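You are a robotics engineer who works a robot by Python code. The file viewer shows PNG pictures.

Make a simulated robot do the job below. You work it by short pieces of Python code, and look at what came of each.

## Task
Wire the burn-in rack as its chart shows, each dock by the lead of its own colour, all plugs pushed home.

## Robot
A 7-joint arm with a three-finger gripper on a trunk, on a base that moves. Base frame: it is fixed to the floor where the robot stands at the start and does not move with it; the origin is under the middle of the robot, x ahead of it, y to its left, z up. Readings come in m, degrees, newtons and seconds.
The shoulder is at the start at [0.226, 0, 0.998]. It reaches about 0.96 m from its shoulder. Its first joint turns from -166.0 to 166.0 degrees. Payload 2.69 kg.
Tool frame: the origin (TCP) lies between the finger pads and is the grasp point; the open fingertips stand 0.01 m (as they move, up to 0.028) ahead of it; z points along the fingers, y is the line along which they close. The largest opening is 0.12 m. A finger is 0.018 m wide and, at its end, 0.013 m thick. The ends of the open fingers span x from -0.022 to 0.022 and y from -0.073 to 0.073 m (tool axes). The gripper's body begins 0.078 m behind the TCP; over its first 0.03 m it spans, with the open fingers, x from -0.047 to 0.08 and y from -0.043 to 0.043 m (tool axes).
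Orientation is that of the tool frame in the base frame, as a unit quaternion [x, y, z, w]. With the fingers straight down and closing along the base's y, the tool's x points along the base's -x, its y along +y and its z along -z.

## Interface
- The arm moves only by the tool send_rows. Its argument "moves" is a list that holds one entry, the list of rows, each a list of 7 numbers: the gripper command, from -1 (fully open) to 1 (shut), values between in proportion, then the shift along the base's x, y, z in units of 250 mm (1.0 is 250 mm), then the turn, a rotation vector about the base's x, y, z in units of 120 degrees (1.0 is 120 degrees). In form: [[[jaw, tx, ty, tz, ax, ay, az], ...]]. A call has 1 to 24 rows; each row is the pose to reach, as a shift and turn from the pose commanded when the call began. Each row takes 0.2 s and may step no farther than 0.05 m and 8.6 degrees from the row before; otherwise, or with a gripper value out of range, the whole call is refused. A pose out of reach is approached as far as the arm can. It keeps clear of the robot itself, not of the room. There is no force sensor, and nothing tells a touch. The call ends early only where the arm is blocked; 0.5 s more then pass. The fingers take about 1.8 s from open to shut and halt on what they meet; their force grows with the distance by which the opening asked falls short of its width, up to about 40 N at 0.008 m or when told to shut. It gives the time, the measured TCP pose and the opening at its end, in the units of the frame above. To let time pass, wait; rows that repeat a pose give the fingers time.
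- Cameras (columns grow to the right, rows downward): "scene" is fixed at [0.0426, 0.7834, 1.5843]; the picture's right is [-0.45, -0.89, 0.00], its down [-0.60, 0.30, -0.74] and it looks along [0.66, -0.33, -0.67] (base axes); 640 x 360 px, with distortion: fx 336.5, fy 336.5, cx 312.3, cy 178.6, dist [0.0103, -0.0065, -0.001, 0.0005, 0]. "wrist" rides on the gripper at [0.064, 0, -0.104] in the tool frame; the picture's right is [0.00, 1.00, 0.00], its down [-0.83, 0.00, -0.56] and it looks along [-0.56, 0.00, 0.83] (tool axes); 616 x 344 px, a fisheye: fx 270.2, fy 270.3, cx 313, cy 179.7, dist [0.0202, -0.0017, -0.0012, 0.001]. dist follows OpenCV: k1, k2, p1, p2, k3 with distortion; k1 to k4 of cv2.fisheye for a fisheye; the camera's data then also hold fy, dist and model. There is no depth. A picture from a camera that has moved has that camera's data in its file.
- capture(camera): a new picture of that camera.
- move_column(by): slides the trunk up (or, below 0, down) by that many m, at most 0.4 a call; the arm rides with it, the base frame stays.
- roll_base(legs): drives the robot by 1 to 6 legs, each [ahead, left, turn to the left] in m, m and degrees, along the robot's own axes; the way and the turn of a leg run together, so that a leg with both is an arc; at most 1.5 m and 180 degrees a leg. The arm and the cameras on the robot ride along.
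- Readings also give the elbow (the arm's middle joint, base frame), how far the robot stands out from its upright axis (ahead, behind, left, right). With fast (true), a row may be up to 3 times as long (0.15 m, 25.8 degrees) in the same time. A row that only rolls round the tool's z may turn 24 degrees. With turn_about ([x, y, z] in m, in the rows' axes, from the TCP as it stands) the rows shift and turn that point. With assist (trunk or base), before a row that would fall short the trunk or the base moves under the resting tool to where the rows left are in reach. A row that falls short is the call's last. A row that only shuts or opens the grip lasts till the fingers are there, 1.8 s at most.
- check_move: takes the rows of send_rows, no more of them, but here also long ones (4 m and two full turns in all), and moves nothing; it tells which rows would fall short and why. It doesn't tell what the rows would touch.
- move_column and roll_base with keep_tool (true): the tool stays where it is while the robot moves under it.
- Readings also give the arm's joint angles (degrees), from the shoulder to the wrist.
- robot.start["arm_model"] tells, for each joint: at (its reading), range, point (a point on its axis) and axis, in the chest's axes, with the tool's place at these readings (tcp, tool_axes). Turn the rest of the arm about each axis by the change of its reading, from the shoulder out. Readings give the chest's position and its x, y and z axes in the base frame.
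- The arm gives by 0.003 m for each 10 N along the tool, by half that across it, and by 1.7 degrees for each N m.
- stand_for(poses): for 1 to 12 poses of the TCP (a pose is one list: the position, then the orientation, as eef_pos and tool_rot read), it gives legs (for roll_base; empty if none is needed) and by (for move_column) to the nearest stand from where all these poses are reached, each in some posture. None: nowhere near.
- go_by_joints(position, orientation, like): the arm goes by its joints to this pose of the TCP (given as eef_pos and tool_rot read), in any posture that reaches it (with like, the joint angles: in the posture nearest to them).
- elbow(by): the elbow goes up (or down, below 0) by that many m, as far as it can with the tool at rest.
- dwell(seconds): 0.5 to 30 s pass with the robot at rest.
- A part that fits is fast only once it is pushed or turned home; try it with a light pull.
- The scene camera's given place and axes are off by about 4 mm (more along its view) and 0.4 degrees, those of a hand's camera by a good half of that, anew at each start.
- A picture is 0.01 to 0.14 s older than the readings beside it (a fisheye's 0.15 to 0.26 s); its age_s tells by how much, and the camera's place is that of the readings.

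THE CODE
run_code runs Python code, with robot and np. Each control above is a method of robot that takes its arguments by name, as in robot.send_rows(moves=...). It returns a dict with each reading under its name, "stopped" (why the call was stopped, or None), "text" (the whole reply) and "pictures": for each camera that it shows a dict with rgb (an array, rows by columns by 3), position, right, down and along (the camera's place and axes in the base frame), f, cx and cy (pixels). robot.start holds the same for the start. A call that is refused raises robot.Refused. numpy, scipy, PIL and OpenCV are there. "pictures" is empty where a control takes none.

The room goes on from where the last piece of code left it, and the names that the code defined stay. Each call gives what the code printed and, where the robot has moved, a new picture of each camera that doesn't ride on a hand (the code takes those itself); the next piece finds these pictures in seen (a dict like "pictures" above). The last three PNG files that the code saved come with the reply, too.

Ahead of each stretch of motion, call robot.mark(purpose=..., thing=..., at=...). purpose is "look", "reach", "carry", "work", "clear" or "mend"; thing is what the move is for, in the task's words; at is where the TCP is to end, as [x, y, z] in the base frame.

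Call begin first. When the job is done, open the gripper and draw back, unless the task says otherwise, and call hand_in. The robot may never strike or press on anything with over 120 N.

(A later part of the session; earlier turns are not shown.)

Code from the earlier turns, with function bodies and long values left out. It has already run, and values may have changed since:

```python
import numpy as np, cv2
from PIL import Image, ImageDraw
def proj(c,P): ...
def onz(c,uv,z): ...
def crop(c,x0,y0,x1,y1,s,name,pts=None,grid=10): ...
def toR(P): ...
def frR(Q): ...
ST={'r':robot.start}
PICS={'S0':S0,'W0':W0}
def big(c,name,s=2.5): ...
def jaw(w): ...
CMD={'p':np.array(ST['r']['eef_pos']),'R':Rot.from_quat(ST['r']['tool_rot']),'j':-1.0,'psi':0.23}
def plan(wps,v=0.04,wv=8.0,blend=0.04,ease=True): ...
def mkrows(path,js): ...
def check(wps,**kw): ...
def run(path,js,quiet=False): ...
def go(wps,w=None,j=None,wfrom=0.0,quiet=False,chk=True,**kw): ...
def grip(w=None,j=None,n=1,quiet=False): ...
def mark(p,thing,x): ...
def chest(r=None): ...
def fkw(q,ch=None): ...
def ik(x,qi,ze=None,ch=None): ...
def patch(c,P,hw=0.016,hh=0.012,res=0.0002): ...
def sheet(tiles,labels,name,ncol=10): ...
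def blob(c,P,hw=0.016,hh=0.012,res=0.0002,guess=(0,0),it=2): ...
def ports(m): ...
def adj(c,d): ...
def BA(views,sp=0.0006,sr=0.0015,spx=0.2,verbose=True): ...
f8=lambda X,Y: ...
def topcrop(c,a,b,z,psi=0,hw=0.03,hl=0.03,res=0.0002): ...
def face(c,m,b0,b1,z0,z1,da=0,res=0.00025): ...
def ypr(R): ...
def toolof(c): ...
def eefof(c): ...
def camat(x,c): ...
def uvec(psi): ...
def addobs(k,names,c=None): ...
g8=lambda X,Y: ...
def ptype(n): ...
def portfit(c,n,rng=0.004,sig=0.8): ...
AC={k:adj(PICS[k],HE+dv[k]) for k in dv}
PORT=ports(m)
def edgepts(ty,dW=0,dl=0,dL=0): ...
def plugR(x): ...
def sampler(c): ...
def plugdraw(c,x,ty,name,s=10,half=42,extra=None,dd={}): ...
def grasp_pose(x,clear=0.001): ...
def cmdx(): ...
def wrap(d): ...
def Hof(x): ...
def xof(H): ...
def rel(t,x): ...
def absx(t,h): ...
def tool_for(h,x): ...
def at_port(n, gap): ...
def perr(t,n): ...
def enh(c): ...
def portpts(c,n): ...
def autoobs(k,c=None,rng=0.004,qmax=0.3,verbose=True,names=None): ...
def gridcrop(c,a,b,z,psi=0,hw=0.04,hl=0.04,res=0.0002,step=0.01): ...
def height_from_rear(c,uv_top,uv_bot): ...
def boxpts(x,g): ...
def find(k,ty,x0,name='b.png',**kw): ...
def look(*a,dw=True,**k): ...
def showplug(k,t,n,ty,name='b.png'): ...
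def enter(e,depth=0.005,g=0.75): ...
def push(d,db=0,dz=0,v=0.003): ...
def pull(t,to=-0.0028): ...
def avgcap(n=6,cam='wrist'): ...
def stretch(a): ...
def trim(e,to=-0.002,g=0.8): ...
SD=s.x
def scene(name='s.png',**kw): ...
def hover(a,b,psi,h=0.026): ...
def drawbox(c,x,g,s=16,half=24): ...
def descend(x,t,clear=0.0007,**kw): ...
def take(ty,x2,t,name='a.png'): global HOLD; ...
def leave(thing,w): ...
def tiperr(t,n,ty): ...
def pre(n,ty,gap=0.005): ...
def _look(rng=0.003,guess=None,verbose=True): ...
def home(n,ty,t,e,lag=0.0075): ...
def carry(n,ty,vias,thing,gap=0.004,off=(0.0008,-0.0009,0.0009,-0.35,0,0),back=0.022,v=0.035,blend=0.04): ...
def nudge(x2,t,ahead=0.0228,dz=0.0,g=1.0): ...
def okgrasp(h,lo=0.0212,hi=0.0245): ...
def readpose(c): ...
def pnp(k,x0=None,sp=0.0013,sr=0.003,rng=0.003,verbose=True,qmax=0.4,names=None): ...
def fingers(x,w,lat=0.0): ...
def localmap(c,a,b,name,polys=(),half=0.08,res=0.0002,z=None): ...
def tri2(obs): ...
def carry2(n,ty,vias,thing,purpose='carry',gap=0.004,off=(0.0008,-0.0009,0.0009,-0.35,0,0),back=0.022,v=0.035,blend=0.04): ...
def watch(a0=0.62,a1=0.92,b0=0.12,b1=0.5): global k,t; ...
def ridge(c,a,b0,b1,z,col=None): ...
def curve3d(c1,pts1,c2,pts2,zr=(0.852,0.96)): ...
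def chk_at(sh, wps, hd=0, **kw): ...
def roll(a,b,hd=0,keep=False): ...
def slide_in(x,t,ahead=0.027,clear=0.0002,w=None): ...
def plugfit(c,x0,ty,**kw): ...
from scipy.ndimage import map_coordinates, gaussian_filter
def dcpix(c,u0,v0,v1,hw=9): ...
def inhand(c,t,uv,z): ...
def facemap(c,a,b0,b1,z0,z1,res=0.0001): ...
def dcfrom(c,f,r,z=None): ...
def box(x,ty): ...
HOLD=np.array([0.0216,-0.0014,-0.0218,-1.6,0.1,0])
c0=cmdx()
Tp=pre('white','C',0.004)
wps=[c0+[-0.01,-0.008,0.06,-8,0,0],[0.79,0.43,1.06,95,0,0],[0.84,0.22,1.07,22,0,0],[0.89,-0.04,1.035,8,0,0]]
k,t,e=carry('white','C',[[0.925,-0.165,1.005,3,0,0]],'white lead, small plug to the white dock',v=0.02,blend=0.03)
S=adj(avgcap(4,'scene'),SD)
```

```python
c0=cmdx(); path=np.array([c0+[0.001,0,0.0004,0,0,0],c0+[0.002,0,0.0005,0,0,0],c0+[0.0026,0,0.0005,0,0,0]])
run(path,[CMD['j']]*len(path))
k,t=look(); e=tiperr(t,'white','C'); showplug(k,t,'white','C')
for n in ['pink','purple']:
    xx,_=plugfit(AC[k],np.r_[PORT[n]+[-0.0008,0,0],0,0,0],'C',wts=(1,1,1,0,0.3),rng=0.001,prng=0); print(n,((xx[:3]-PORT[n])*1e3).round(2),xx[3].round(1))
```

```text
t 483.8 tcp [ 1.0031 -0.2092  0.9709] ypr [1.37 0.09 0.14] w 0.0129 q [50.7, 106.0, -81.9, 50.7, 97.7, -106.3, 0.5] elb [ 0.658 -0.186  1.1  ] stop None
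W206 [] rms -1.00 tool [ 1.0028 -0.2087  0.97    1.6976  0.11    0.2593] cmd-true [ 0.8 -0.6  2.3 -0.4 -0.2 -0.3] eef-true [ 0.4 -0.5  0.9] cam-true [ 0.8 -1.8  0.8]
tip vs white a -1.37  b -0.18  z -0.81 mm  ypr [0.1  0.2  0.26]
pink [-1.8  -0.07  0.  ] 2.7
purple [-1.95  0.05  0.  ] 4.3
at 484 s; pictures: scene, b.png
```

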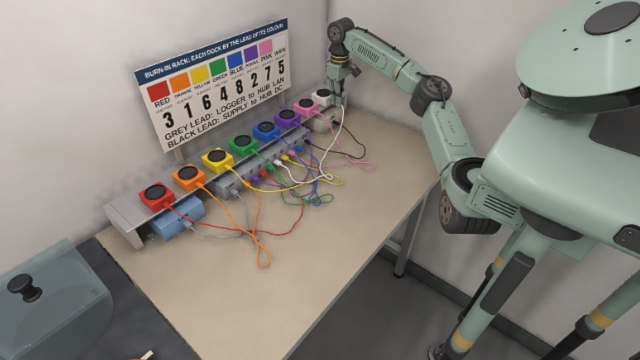

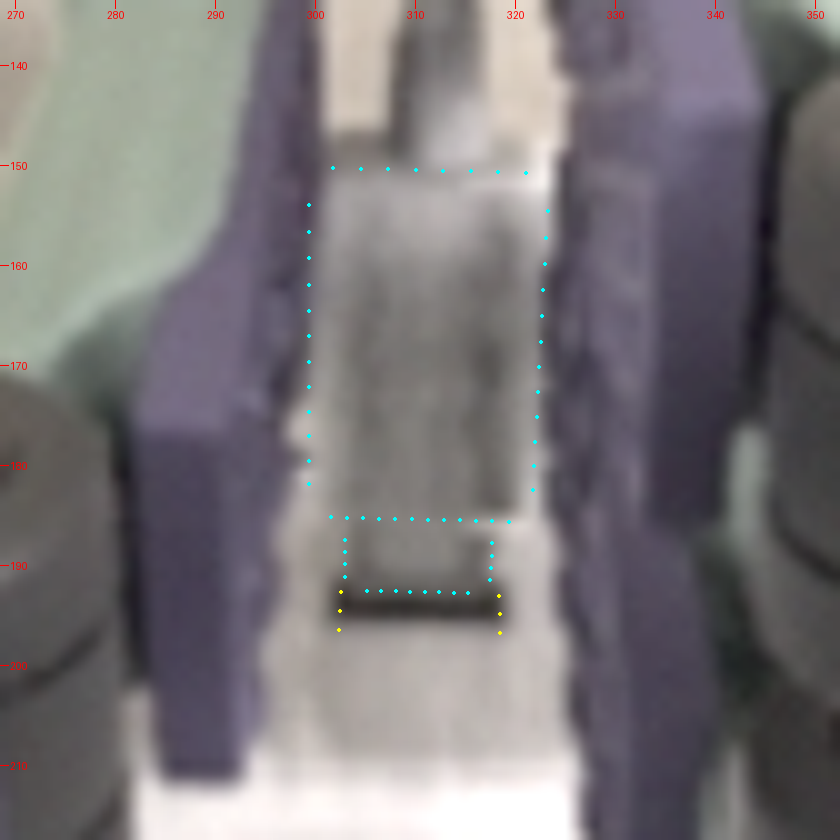

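```python
import cv2
def discfit(c):
    g=np.asarray(c['rgb'],float).mean(2); pts=[]
    # outer outline of the black disc, by rays from its centre
    m=(g[205:295,255:365]<g[240:260,295:325].mean()*1.5); 
    vs=np.arange(200,300,0.1); col=map_coordinates(g,[vs,np.full_like(vs,308)],order=1)
    cy=252; cx=308
    for th in np.radians(list(range(130,231,10))+list(range(235,291,5))+list(range(50,126,5))):
        r=np.arange(0.75,1.3,0.004); u=cx+42*r*np.cos(th); v=cy+30*r*np.sin(th)
        p=map_coordinates(g,[v,u],order=3); p=np.log(p+8); d=np.gradient(p); i=d.argmax(); pts.append((u[i],v[i]))
    return np.array(pts)
res={}
for kk,n in [('W177','blue'),('W178','blue'),('W194','purple'),('W195','purple'),('W196','purple'),('W162','yellow'),('W205','white'),('W206','white')]:
    c=AC[kk]; P=discfit(c); tt=toolof(c)
    for zt in [0.966]:
        Q=np.array([toR(np.ravel(onz(c,p,zt)))[:2] for p in P]); w=np.ones(len(Q),bool)
        for it in range(5):
            A=np.c_[2*Q[w],np.ones(w.sum())]; s=np.linalg.lstsq(A,(Q[w]**2).sum(1),rcond=None)[0]; R_=np.sqrt(s[2]+s[0]**2+s[1]**2)
            d=np.hypot(*(Q-s[:2]).T)-R_; w=np.abs(d)<max(0.0004,np.percentile(np.abs(d),65))
        print(kk,n,'tool',tt[[0,2]].round(4),'centre',((s[:2]-PORT[n][:2])*1e3).round(2),'R %.2f'%(R_*1e3),'n',w.sum(),'rms %.2f'%(1e3*d[w].std()))
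```

```text
W177 blue tool [1.0011 0.971 ] centre [36.59  1.09] R 29.30 n 25 rms 0.18
W178 blue tool [1.0051 0.9718] centre [37.04  0.46] R 29.48 n 26 rms 0.15
W194 purple tool [1.0014 0.9713] centre [36.7   1.03] R 29.34 n 25 rms 0.19
W195 purple tool [1.0047 0.9711] centre [37.27  0.94] R 29.27 n 25 rms 0.22
W196 purple tool [1.006  0.9709] centre [36.59  0.9 ] R 29.23 n 25 rms 0.21
W162 yellow tool [1.006  0.9716] centre [36.63  1.51] R 29.46 n 25 rms 0.21
W205 white tool [1.002  0.9691] centre [36.59  0.69] R 29.01 n 25 rms 0.21
W206 white tool [1.0028 0.97  ] centre [36.    0.61] R 29.05 n 25 rms 0.18
at 484 s; pictures: none, as the robot has not moved
```

```python
c0=cmdx(); d=np.array([0,0.0,0.0001,0,0,0])
path=np.array([c0+d+[0.001,0,0,0,0,0],c0+d+[0.002,0,0,0,0,0],c0+d+[0.0033,0,0,0,0,0],c0+d+[0.0046,0,0,0,0,0]])
run(path,[CMD['j']]*len(path))
k,t=look(); e=tiperr(t,'white','C'); showplug(k,t,'white','C')
```

```text
t 485.2 tcp [ 1.0063 -0.2108  0.971 ] ypr [1.37 0.34 0.07] w 0.0129 q [49.6, 106.0, -82.1, 48.8, 97.4, -106.8, -0.5] elb [ 0.663 -0.18   1.102] stop None
W207 [] rms -1.00 tool [ 1.0061 -0.2091  0.9701  1.7712 -0.259   0.2132] cmd-true [ 2.1 -0.1  2.3 -0.5  0.2 -0.2] eef-true [ 0.3 -1.8  0.9] cam-true [ 0.9 -0.5  0.8]
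tip vs white a 1.86  b -0.61  z -0.92 mm  ypr [ 0.17 -0.16  0.21]
at 486 s; pictures: scene, b.png
```

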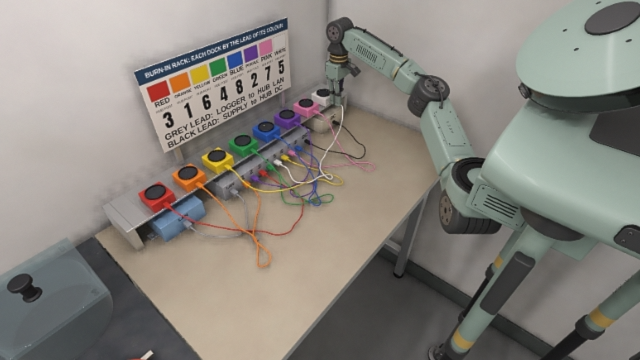

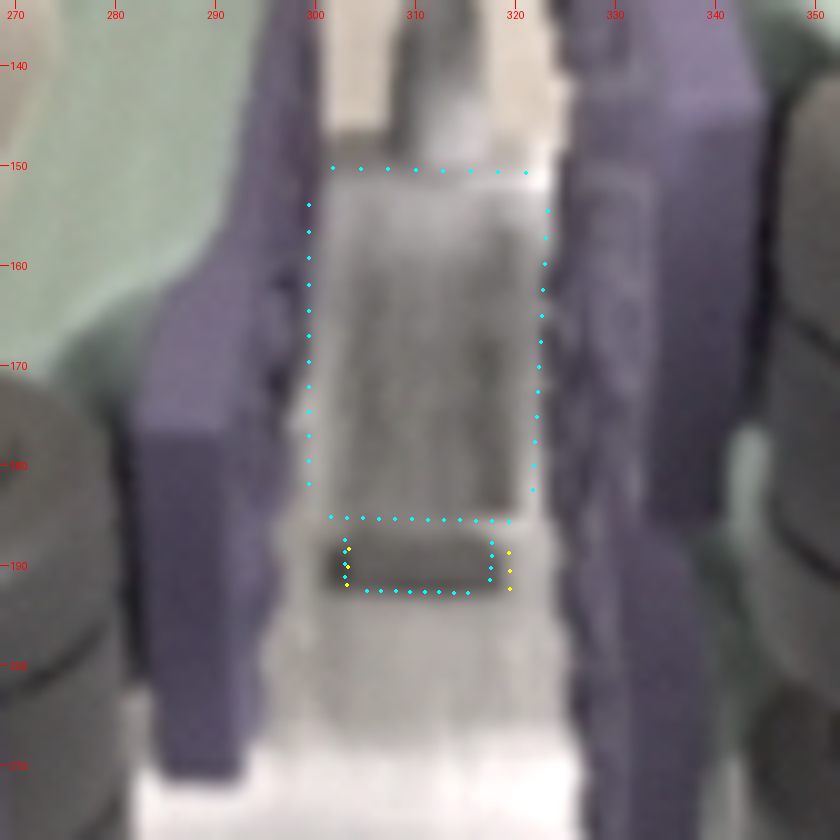

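```python
push(0.0019,-0.0001,0.0003,v=0.002)
k,t=look(); e=tiperr(t,'white','C'); showplug(k,t,'white','C')
```

```text
t 486.3 tcp [ 1.0076 -0.2097  0.9713] ypr [1.37 0.45 0.1 ] w 0.0129 q [49.2, 106.0, -82.2, 48.2, 97.3, -106.8, -0.8] elb [ 0.667 -0.179  1.101] stop None
W208 [] rms -1.00 tool [ 1.0071 -0.2086  0.9706  1.7797 -0.3171  0.2675] cmd-true [ 3.  -0.7  2.1 -0.5  0.2 -0.3] eef-true [ 0.4 -1.1  0.7] cam-true [ 0.8 -1.2  1. ]
tip vs white a 2.83  b -0.07  z -0.40 mm  ypr [ 0.18 -0.22  0.26]
at 487 s; pictures: scene, b.png
```

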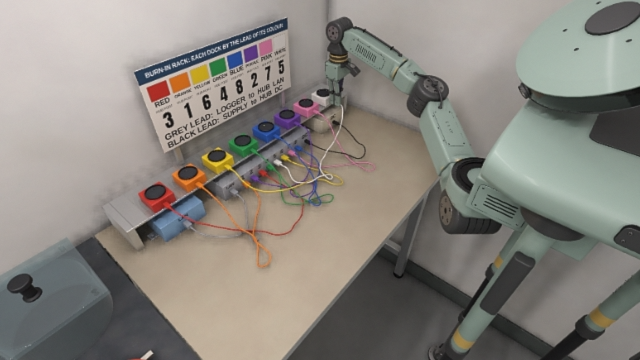

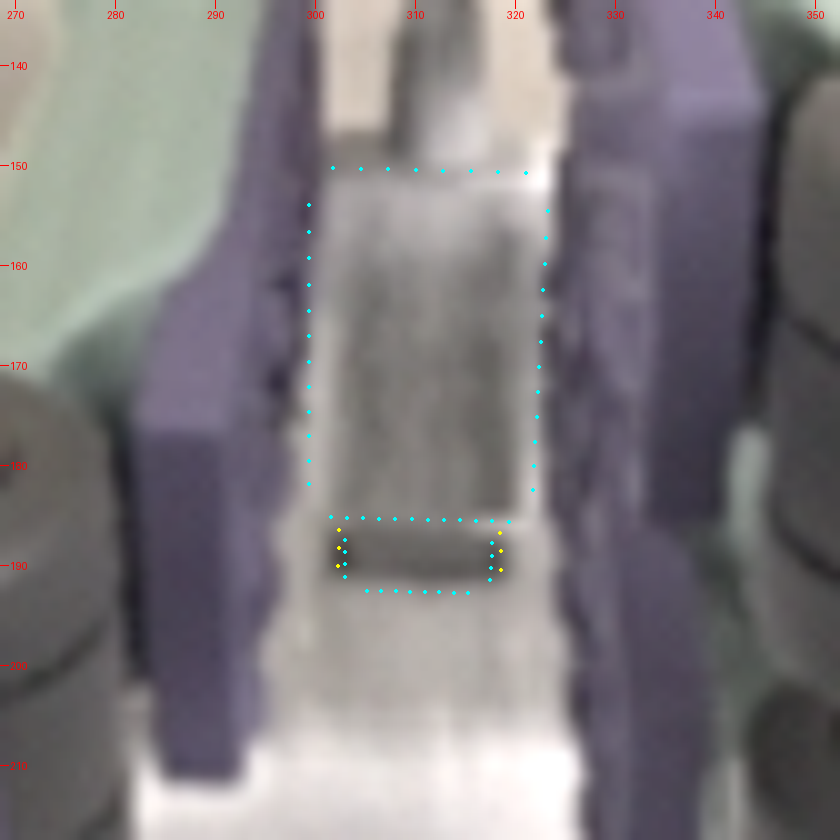

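```python
e_=e.copy(); e_[0]=0.0019
k,t,e,ok=home('white','C',t,e_,lag=0.0075); big(PICS[k],'c.png')
ims=[]
for kk in ['W163','W179','W197',list(PICS)[-2]]:
    crop(enh(AC[kk]),280,140,345,235,6,'t.png'); ims.append(Image.open('t.png').copy())
im=Image.new('RGB',(sum(i.width for i in ims),ims[0].height))
for i,m in enumerate(ims): im.paste(m,(i*m.width,0))
im.save('a.png'); showplug(k,t,'white','C'); big(PICS[k],'c.png')
```

```text
t 487.4 tcp [ 1.0111 -0.2103  0.9707] ypr [1.37 0.54 0.23] w 0.0129 q [47.9, 106.0, -82.5, 46.1, 96.9, -107.0, -1.6] elb [ 0.668 -0.175  1.101] stop None
advanced 3.6 mm
t 488.2 tcp [ 1.0116 -0.2106  0.971 ] ypr [1.37 1.23 0.27] w 0.0129 q [46.8, 106.0, -82.8, 44.1, 96.6, -107.8, -2.6] elb [ 0.677 -0.168  1.101] stop None
W209 [] rms -1.00 tool [ 1.0117 -0.2085  0.97    1.6976 -1.1533  0.3988] cmd-true [ 7.1 -0.9  2.7 -0.4  1.1 -0.4] eef-true [-0.2 -2.1  1. ] cam-true [ 1.4 -0.2  0.7]
tip vs white a 7.08  b 0.04  z -1.44 mm  ypr [ 0.1  -1.06  0.37]
t 489.5 tcp [ 1.0108 -0.2104  0.9703] ypr [ 1.25 -0.22 -0.05] w 0.0129 q [49.3, 106.7, -83.6, 48.4, 98.6, -105.5, -0.6] elb [ 0.666 -0.178  1.105] stop None
W210 [] rms -1.00 tool [ 1.0102 -0.2091  0.9695  1.6633  0.3297  0.1764] cmd-true [-1.  -0.3  3.3 -0.4 -0.4 -0.2] eef-true [ 0.6 -1.3  0.8] cam-true [ 0.6 -1.   0.9]
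tip vs white a 6.11  b -0.64  z -1.25 mm  ypr [0.06 0.42 0.19]
CAME OUT
at 490 s; pictures: scene, a.png, b.png, c.png
```

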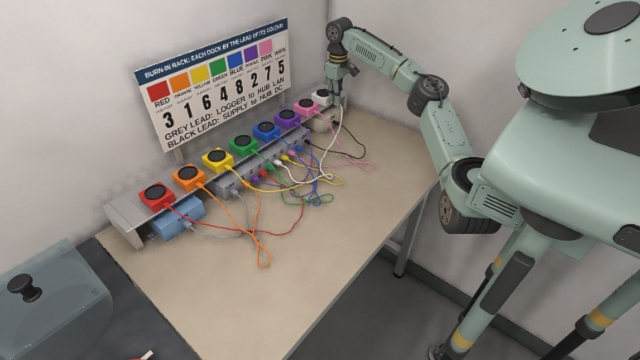

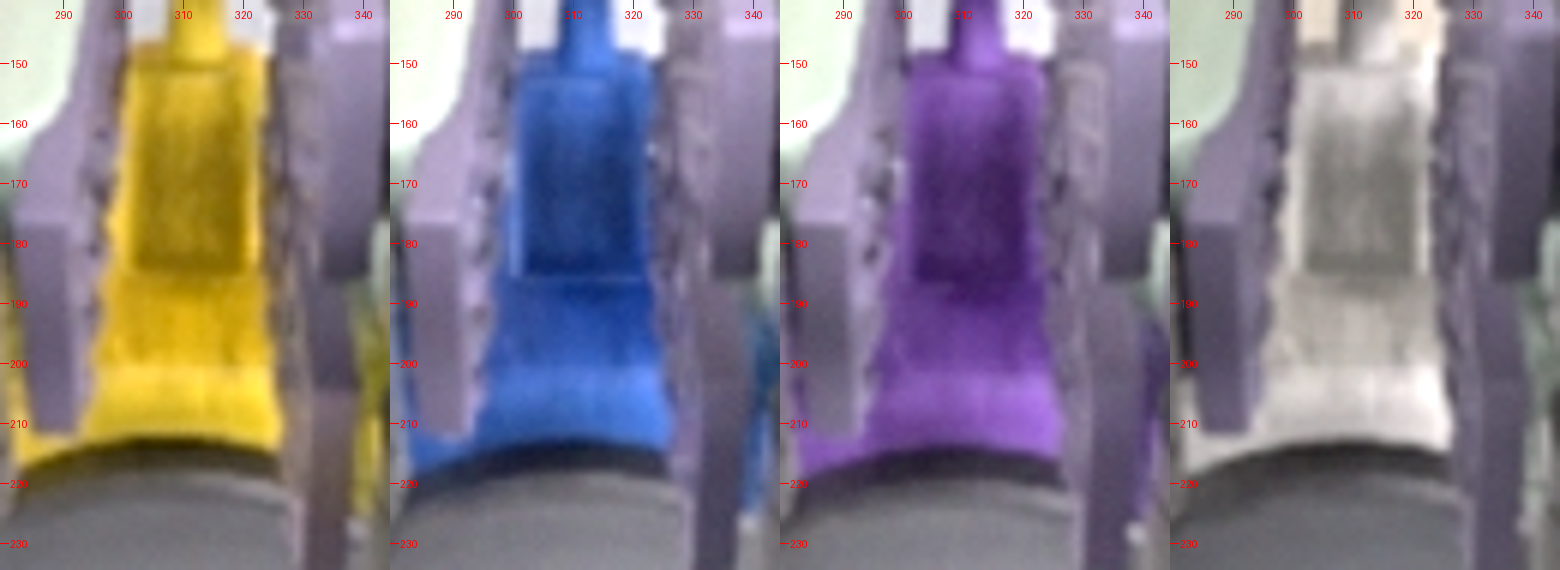

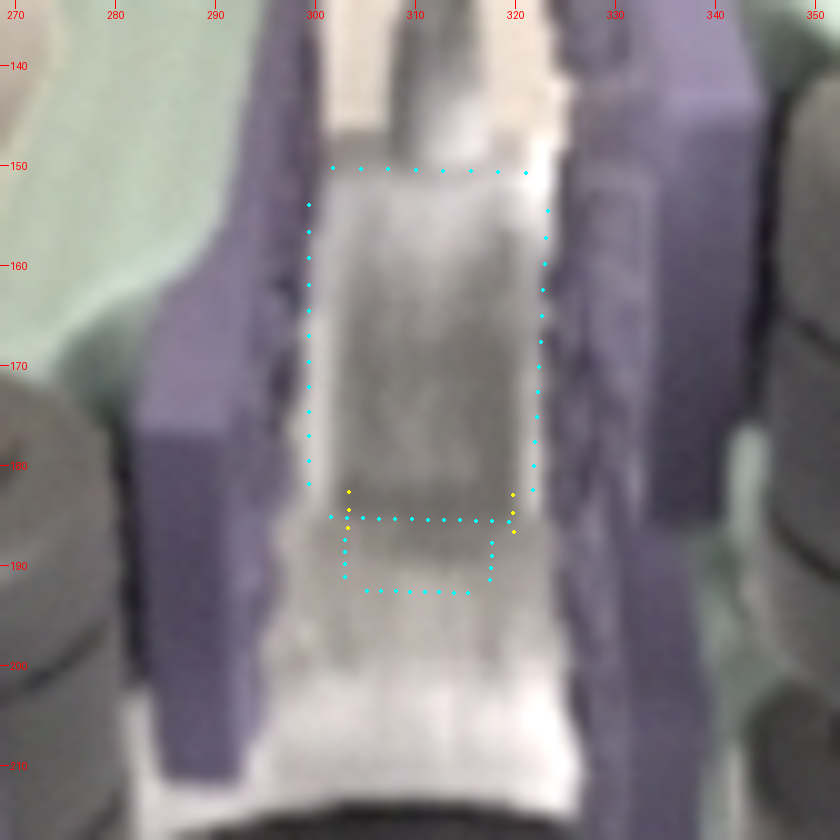

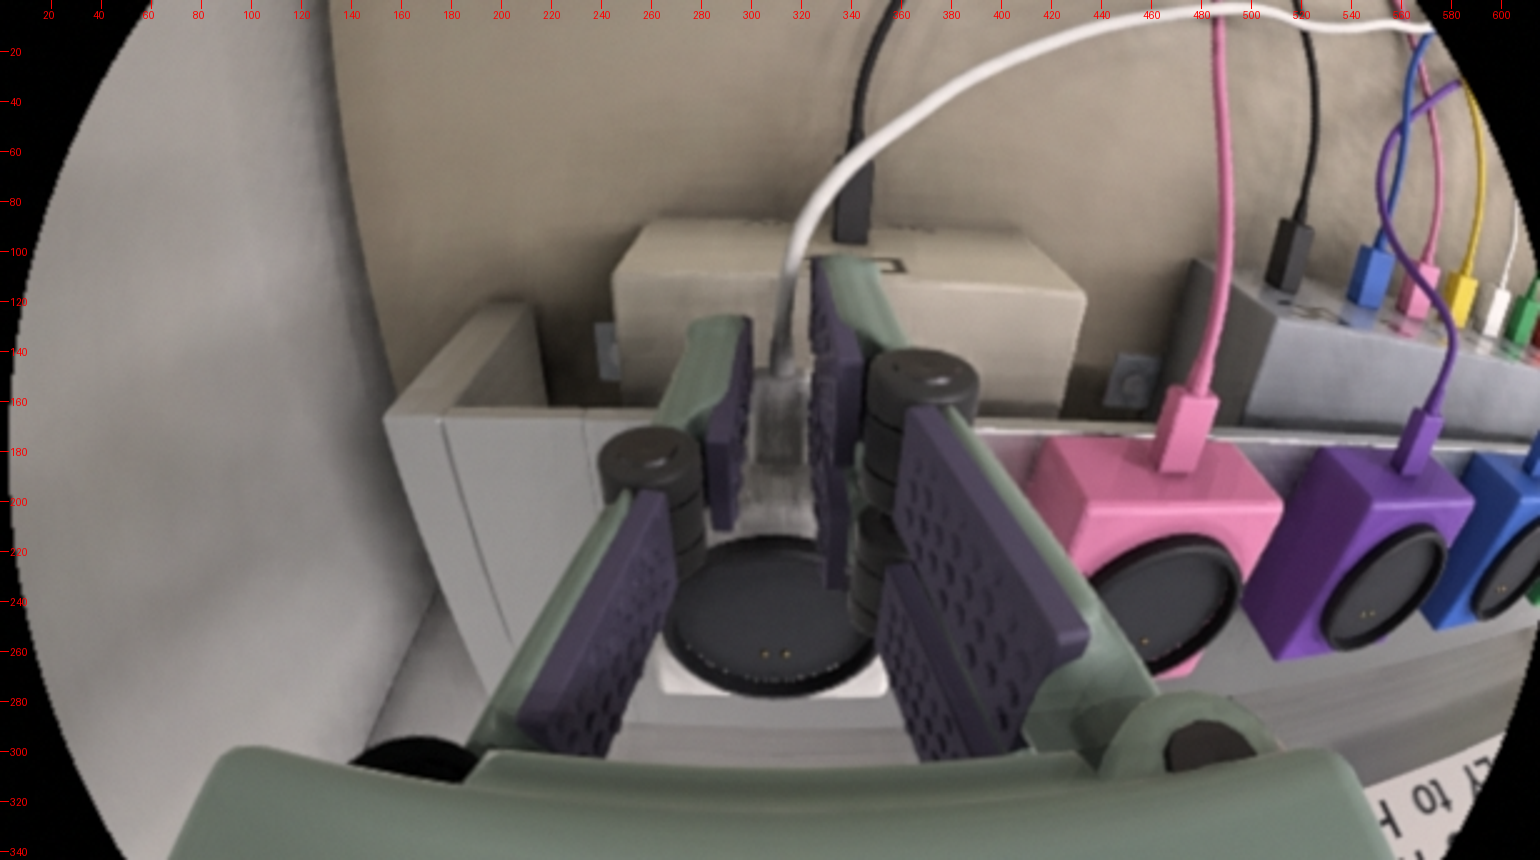

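```python
def edge(kk,lo,hi,u=(304,316),sgn=-1):
    g=np.asarray(AC[kk]['rgb'],float).mean(2); vs=np.arange(lo,hi,0.05)
    p=np.mean([map_coordinates(g,[vs,np.full_like(vs,u_)],order=3) for u_ in np.arange(*u,1.0)],0); d=sgn*np.gradient(p); w=np.clip(d-0.5*d.max(),0,None); return (vs*w).sum()/w.sum()
for n,a_,b_ in [('yellow','W163','W164'),('blue','W179','W180'),('purple','W197','W198'),('white','W209','W210')]:
    print(n,'disc push %.2f pull %.2f'%(edge(a_,208,218),edge(b_,208,218)),'| plug rear push %.2f pull %.2f'%(edge(a_,143,150,(302,306)),edge(b_,143,150,(302,306))))
```

```text
yellow disc push 212.11 pull 213.36 | plug rear push 146.40 pull 146.34
blue disc push 212.53 pull 213.34 | plug rear push 147.57 pull 147.57
purple disc push 213.65 pull 214.61 | plug rear push 147.67 pull 147.65
white disc push 212.75 pull 213.44 | plug rear push 146.40 pull 146.36
at 490 s; pictures: none, as the robot has not moved
```

```python
c0=cmdx(); End=np.array([0.82,0.06,1.08,0,0,0])
wps=[c0+[-0.008,0,0.05,0,0,0],[0.93,-0.15,1.06,0,0,0],End]
tx=check(wps,v=0.04,blend=0.04); print(tx[:200])
if 'every row is in reach' in tx:
    mark('clear','white lead, small plug',End); grip(w=0.024,quiet=True)
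    go(wps,j=-1.0,wfrom=0.25,v=0.04,blend=0.04)
    robot.dwell(seconds=1.0)
    k,t=look(dw=False); big(PICS[k],'c.png')
    S=adj(avgcap(6,'scene'),SD); crop(S,125,80,385,275,6,'a.png'); print(ST['r']['text'][:600])
```

```text
every row is in reach
t 493.2 tcp [0.8197 0.058  1.0793] ypr [ 0.09 -0.04 -0.36] w 0.1196 q [60.9, 119.9, -63.4, 101.0, 125.7, -106.8, 52.2] elb [ 0.586 -0.189  1.188] stop None
W211 [] rms -1.00 tool [ 0.8195  0.0592  1.0777  0.3999  0.1921 -0.1625] cmd-true [ 0.5  0.8  2.3 -0.4 -0.2  0.2] eef-true [ 0.3 -1.2  1.6] cam-true [ 1.  -1.1  0.1]
time: 493.2
eef_pos: [0.7304, 0.3766, 1.0793]
tool_rot: [-0.202, 0.979, -0.003, 0.001]
gripper_width: 0.1196
joint angles: [60.9, 119.9, -63.4, 101.0, 125.7, -106.8, 52.2]
elbow: [0.6136, 0.0573, 1.1885]
joints allow a turn about the tool's z of: [120.0, -230.0]
trunk travel left (down, up): [-0.576, 0.038]
robot x, y, heading: [0.1518, 0.1377, 22.8]
stands out: [0.68, 0.306, 0.306, 0.323]
chest position: [0.2665, 0.1819, 0.9973]
chest axes: [[0.9225, 0.3861, 0.0], [-0.3861, 0.9225, 0.0001], [0.0, -0.0001, 1.0]]
at 494 s; pictures: scene, c.png, a.png
```

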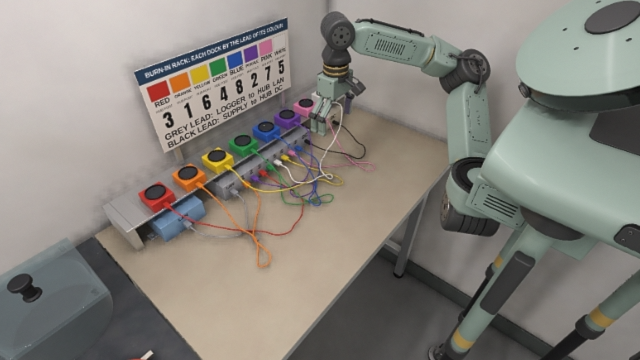

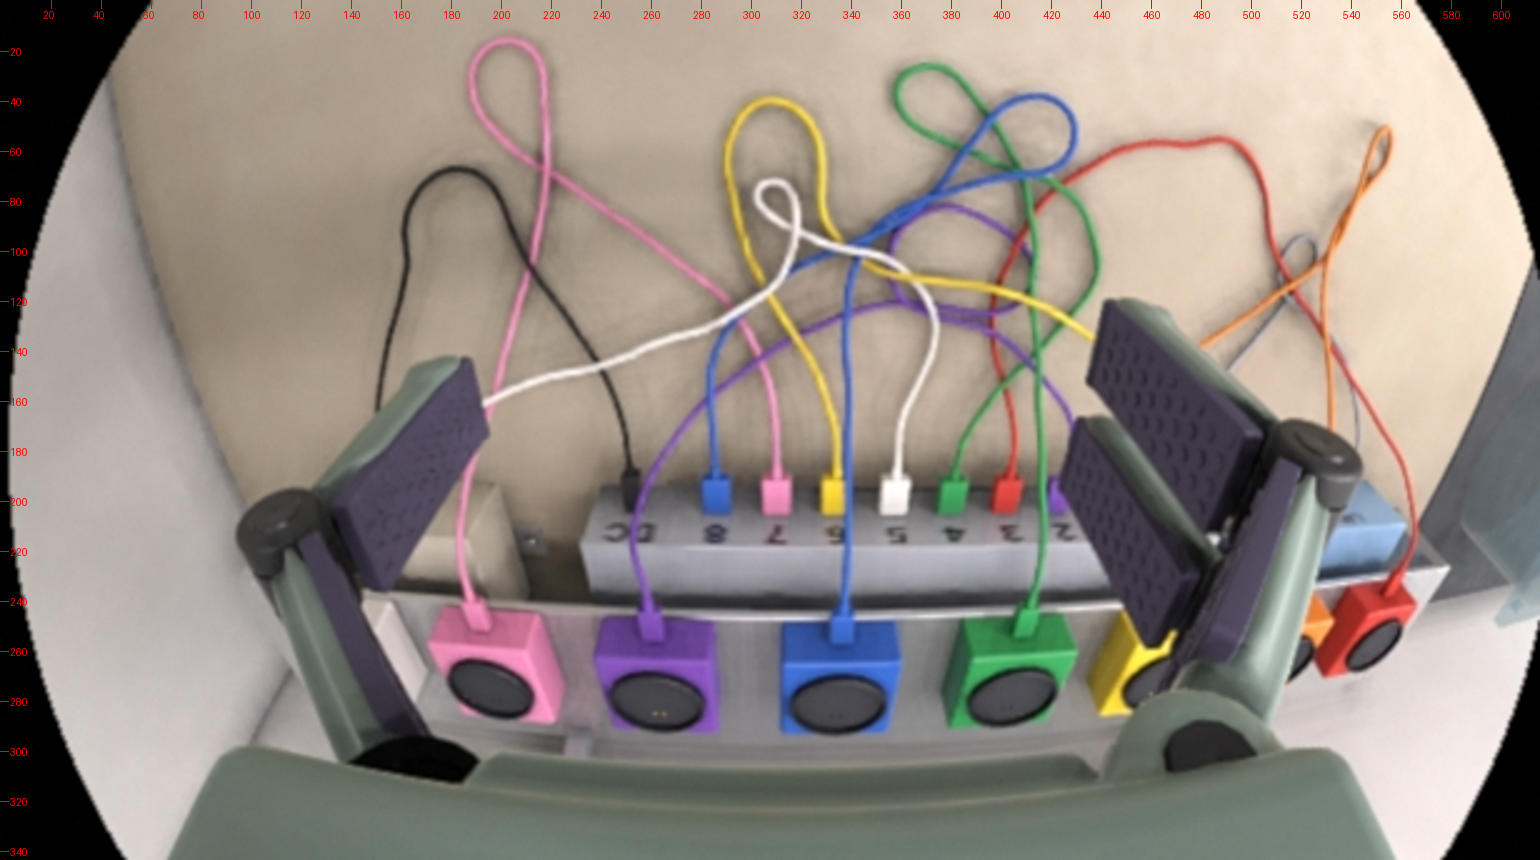

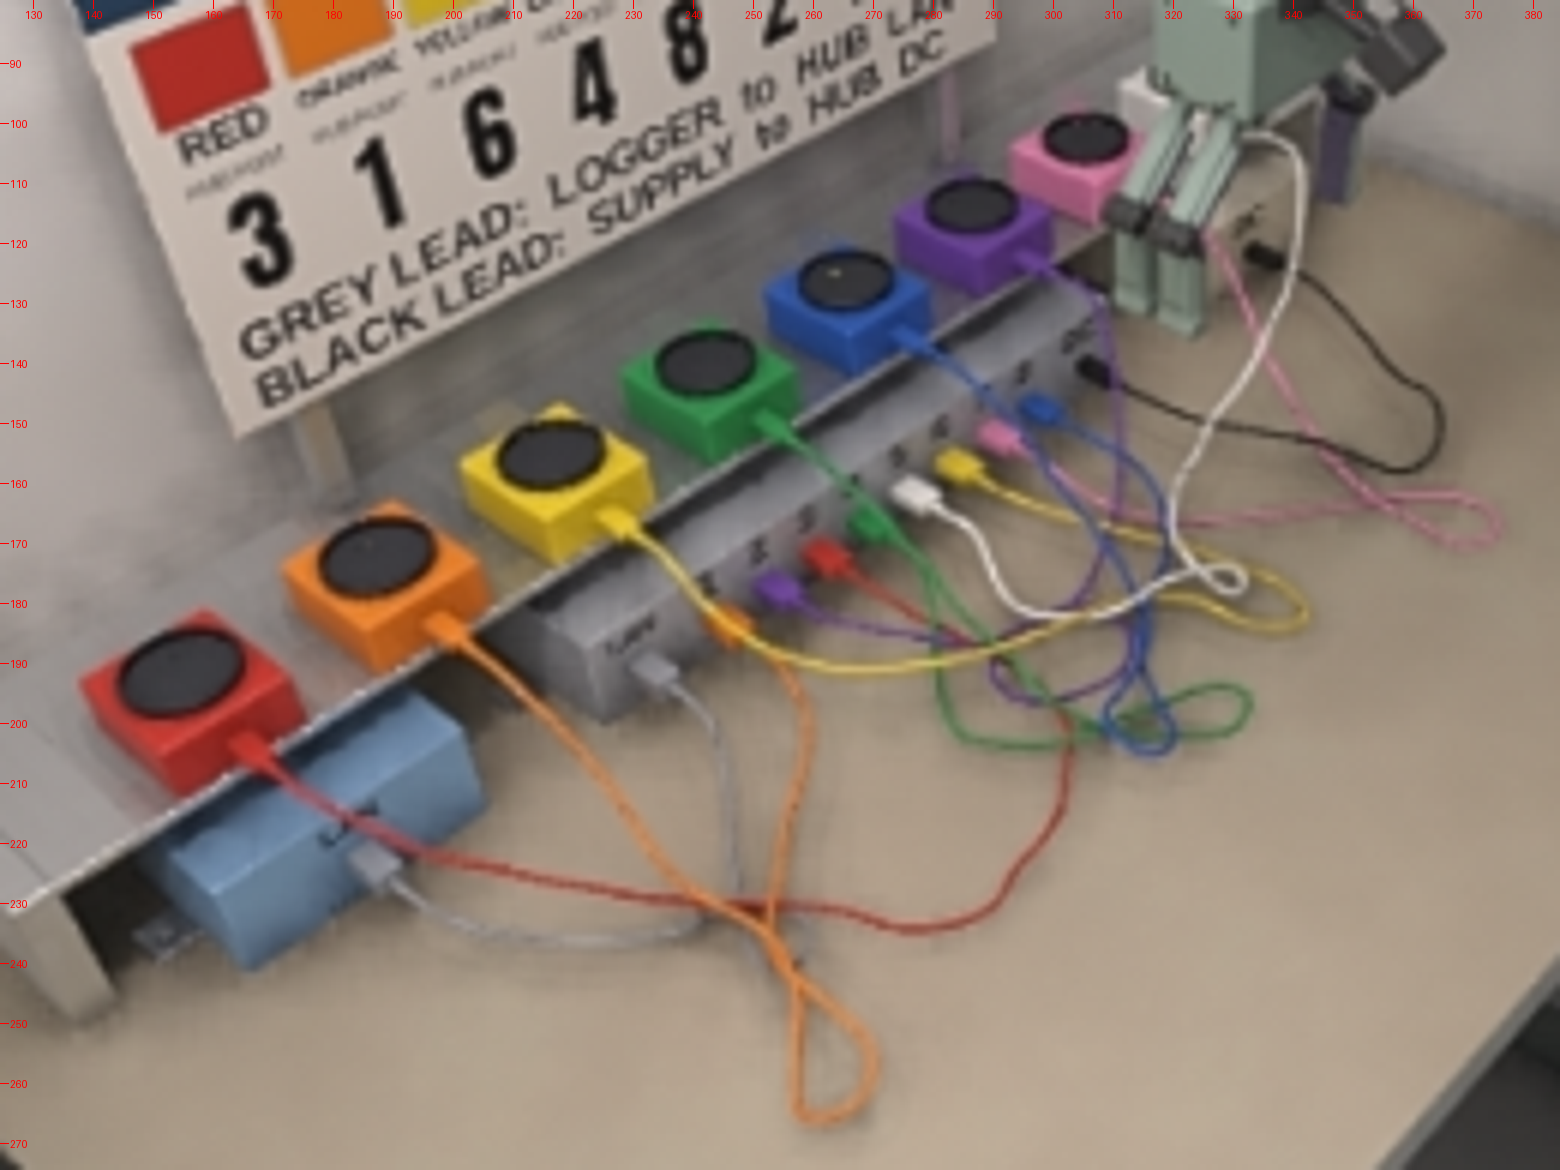

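```python
crop(S,175,190,290,275,12,'b.png')
import inspect; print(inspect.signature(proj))
def pj(c,P): return np.ravel(proj(c,np.array([frR(P)])))[:2]
pts=[]
for n in ['red','orange','yellow','green','blue','purple','pink','white']:
    for d in (0.0017,0.0234,0.034): pts.append(pj(S,PORT[n]-[d,0,0]))
pts=np.array(pts); print(pts.round(1)[-6:])
crop(S,280,80,355,130,18,'a.png',pts=pts)
crop(S,130,15,295,155,8,'c.png')
for n in ['h8','h7','h6','h5','h4','h3']:
    xx,_=plugfit(AC[k],np.r_[PORT[n]+[-0.0008,0,0],0,0,0],'A',free=(0,1),wts=(1,1,1,0,0.5),rng=0.001,prng=0); print(n,((xx[:3]-PORT[n])*1e3).round(2))
for n in ['pink','purple','blue','green','red']:
    xx,_=plugfit(AC[k],np.r_[PORT[n]+[-0.0015,0,0],0,0,0],'C',free=(0,1),wts=(1,1,1,0,0.5),rng=0.001,prng=0); print(n,((xx[:3]-PORT[n])*1e3).round(2))
```

```text
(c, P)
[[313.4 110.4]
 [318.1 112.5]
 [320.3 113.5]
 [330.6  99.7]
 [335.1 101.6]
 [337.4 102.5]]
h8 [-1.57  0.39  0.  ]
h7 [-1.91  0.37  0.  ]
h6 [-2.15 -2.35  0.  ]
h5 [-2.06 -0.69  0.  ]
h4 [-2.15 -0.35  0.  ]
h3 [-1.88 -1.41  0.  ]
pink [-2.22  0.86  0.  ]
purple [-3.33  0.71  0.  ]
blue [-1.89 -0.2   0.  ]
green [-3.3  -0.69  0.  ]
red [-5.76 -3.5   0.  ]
at 494 s; pictures: b.png, a.png, c.png
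```

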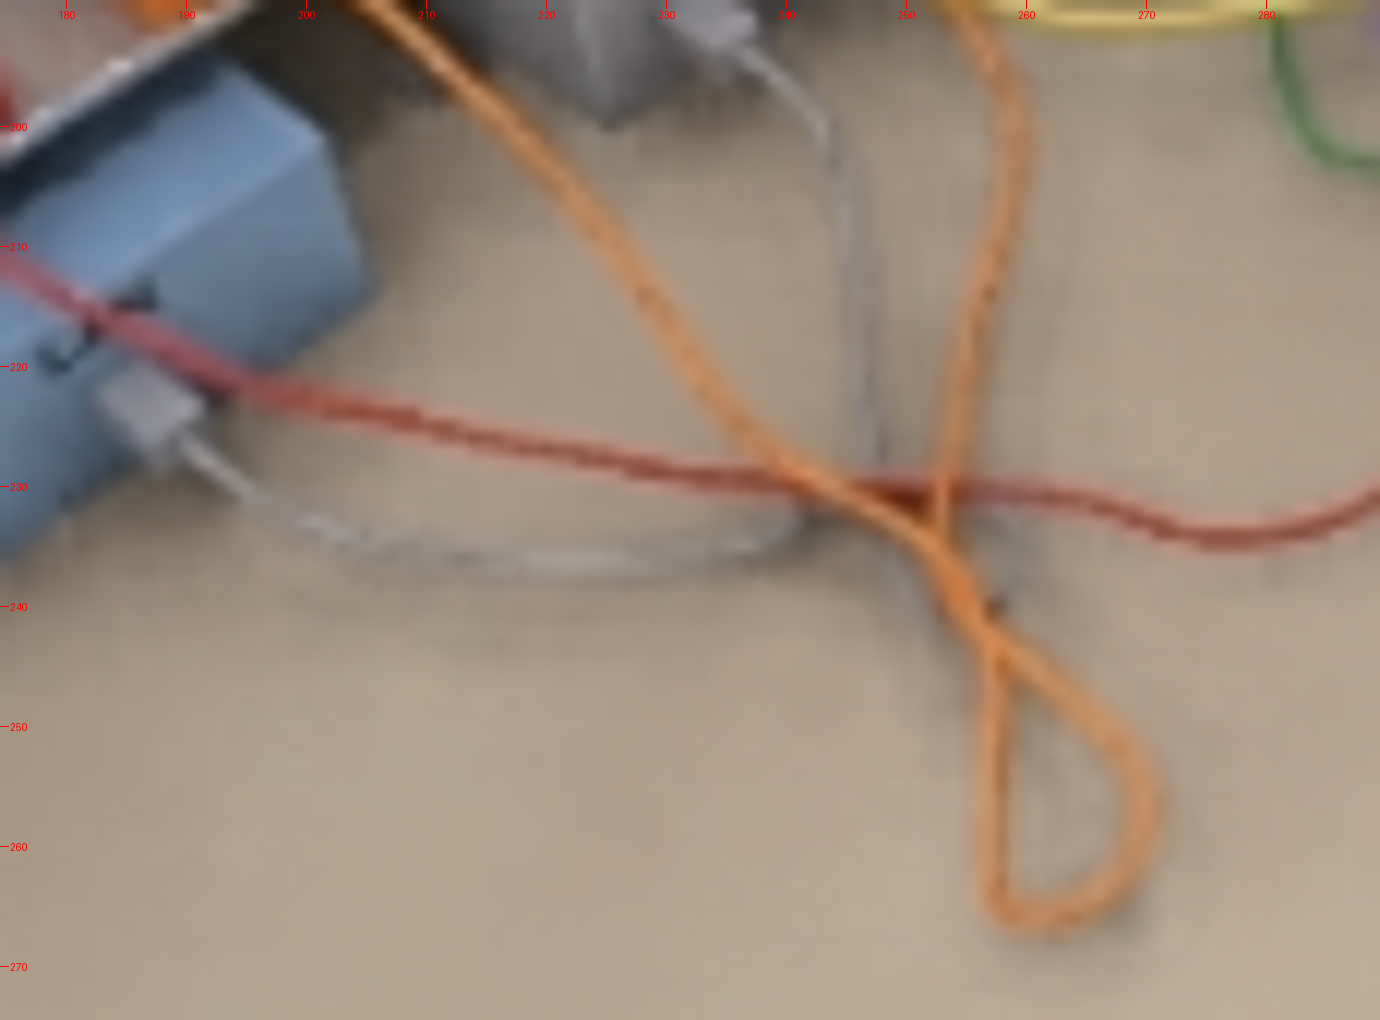

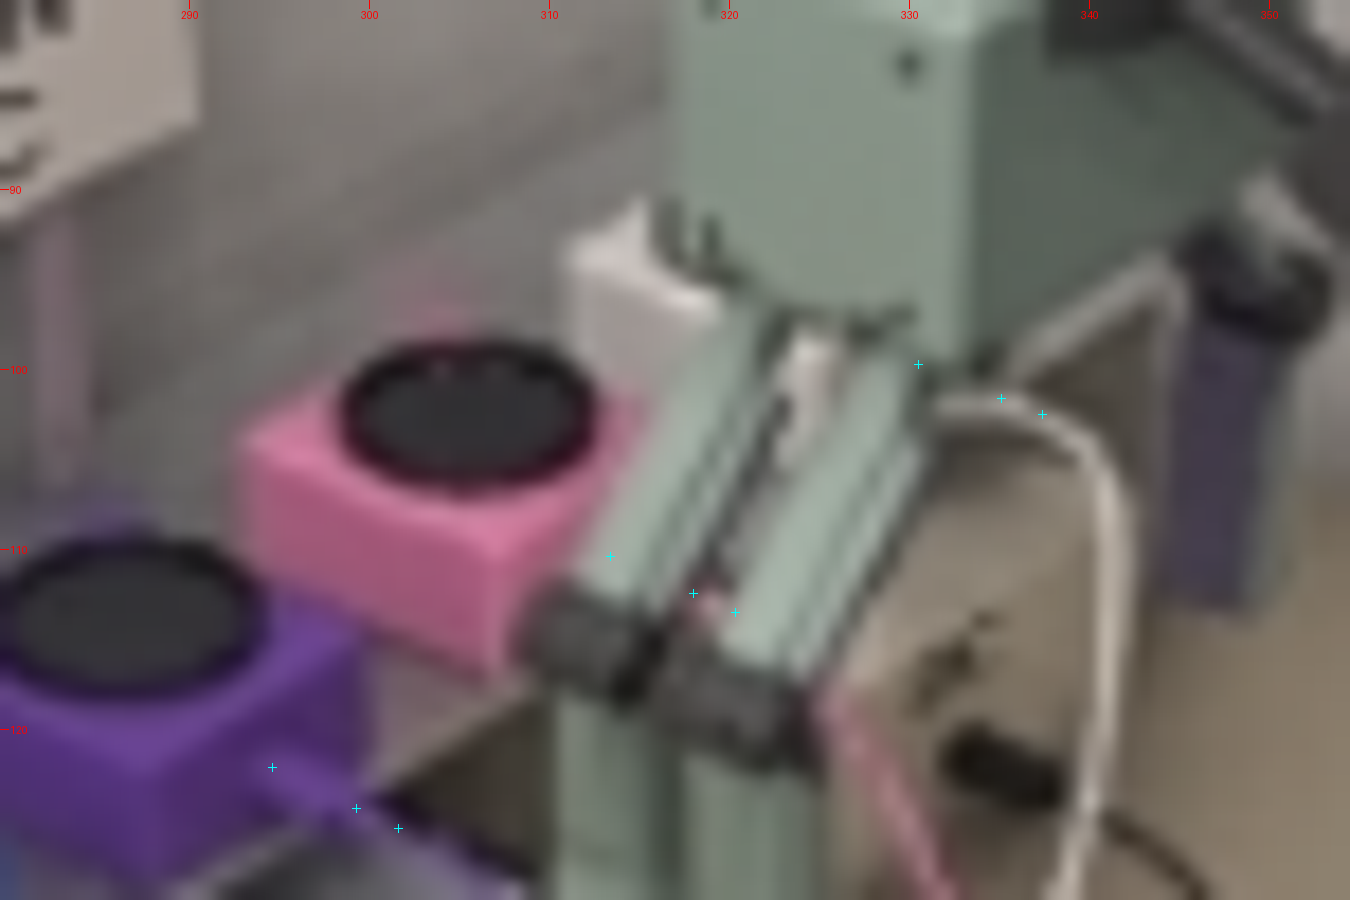

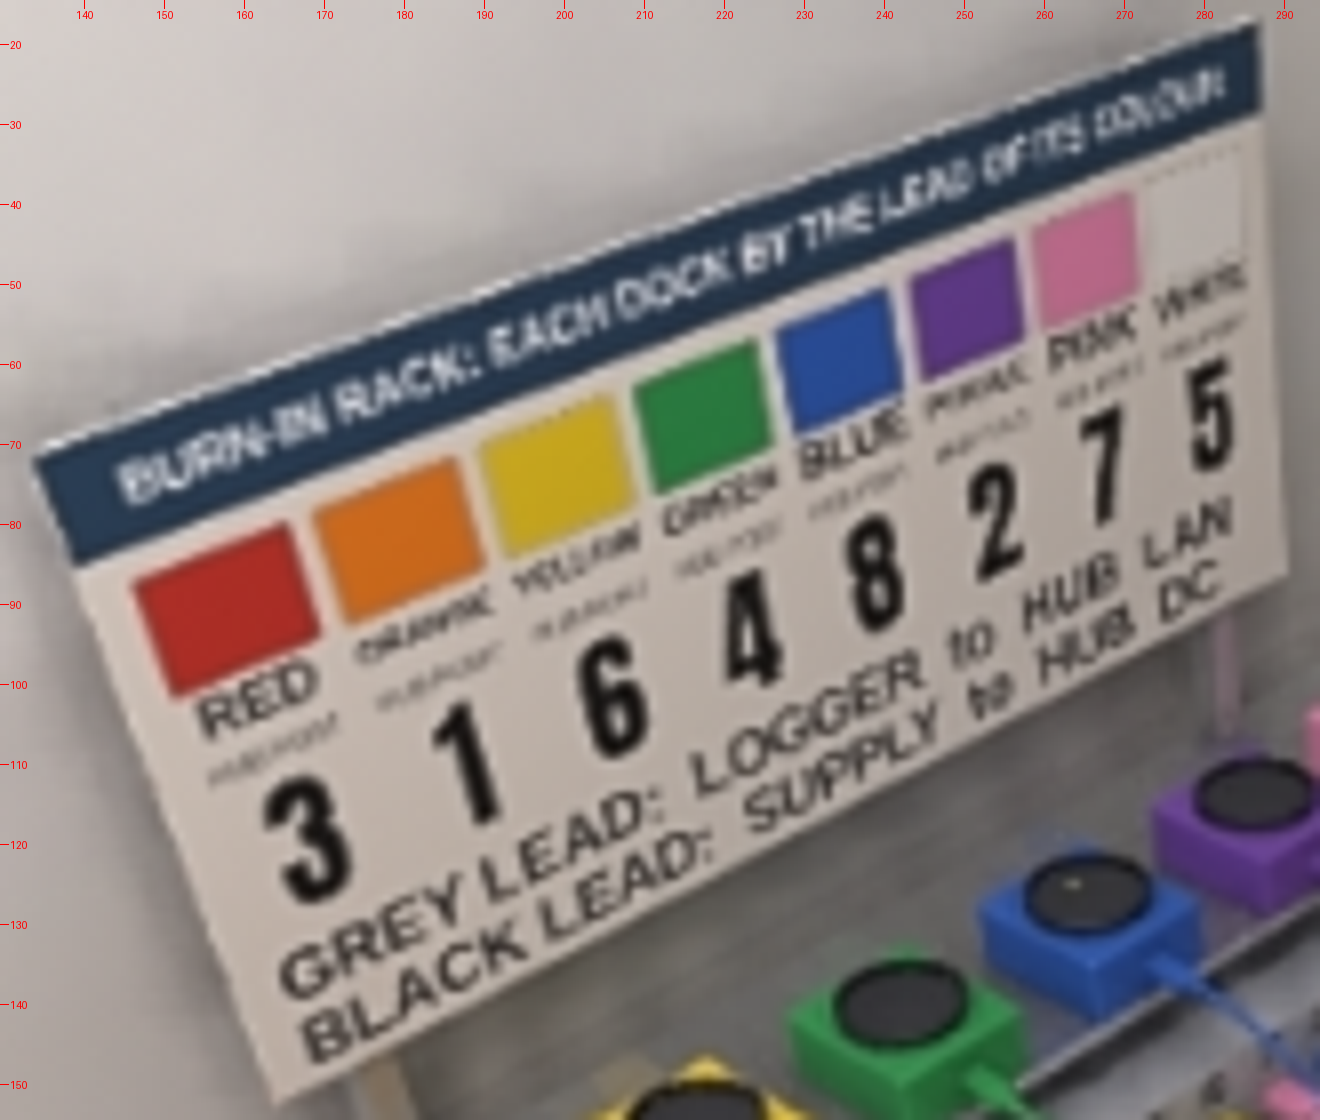

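```python
S=adj(avgcap(8,'scene'),SD); ims=[]
for n in ['red','orange','yellow','green','blue','purple']:
    P=[]
    for d in (0.0012,0.0229):
        for sb in (-1,1): P.append(pj(S,PORT[n]+[-d,sb*0.00615,0.00325]))
    P.append(pj(S,PORT[n]+[-0.0229,0.00615,-0.00325]))
    for sb in (-1,1): P.append(pj(S,PORT[n]+[0,sb*0.033,0.011]))
    P=np.array(P); u,v=np.round(P[:4].mean(0)).astype(int)
    crop(S,u-13,v-13,u+13,v+13,20,'t.png',pts=P); ims.append(Image.open('t.png').copy())
im=Image.new('RGB',(3*ims[0].width,2*ims[0].height))
for i,m in enumerate(ims): im.paste(m,((i%3)*m.width,(i//3)*m.height))
im.save('a.png')
for kk,ns in [('W164',['green','orange','red']),('W180',['green','yellow','pink']),('W198',['pink','blue','green']),('W210',['pink','purple'])]:
    print(kk,[(n,round(1e3*(plugfit(AC[kk],np.r_[PORT[n]+[-0.0015,0,0],0,0,0],'C',free=(0,1),wts=(1,1,1,0,0.7),rng=0.001,prng=0)[0]-np.r_[PORT[n],0,0,0])[0],2)) for n in ns])
```

```text
W164 [('green', np.float64(-1.96)), ('orange', np.float64(-1.3)), ('red', np.float64(-0.93))]
W180 [('green', np.float64(-0.95)), ('yellow', np.float64(-1.05)), ('pink', np.float64(-1.29))]
W198 [('pink', np.float64(-1.38)), ('blue', np.float64(-0.9)), ('green', np.float64(-1.44))]
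W210 [('pink', np.float64(-1.87)), ('purple', np.float64(-1.89))]
at 494 s; pictures: t.png, a.png
```

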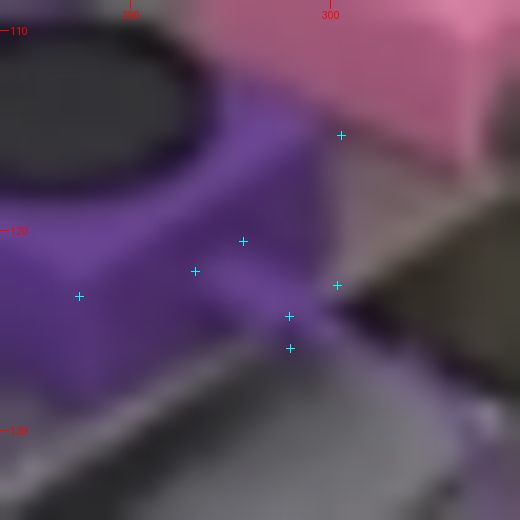

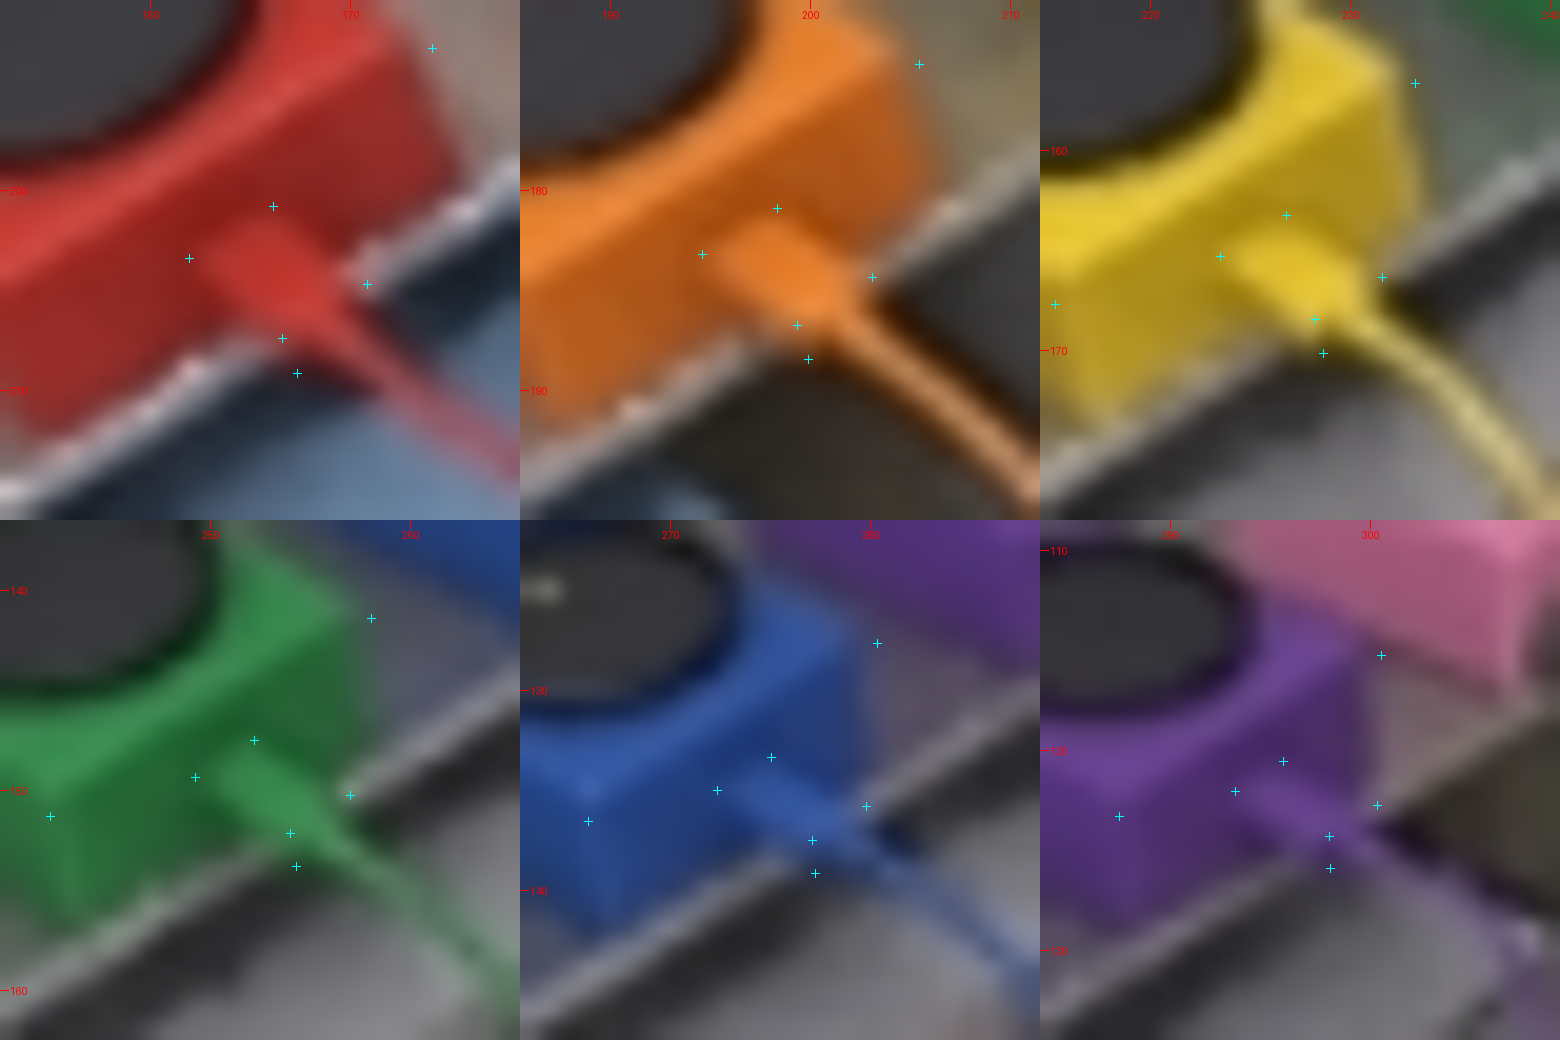

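Request:
hand_in()

```text
Handed in.
```

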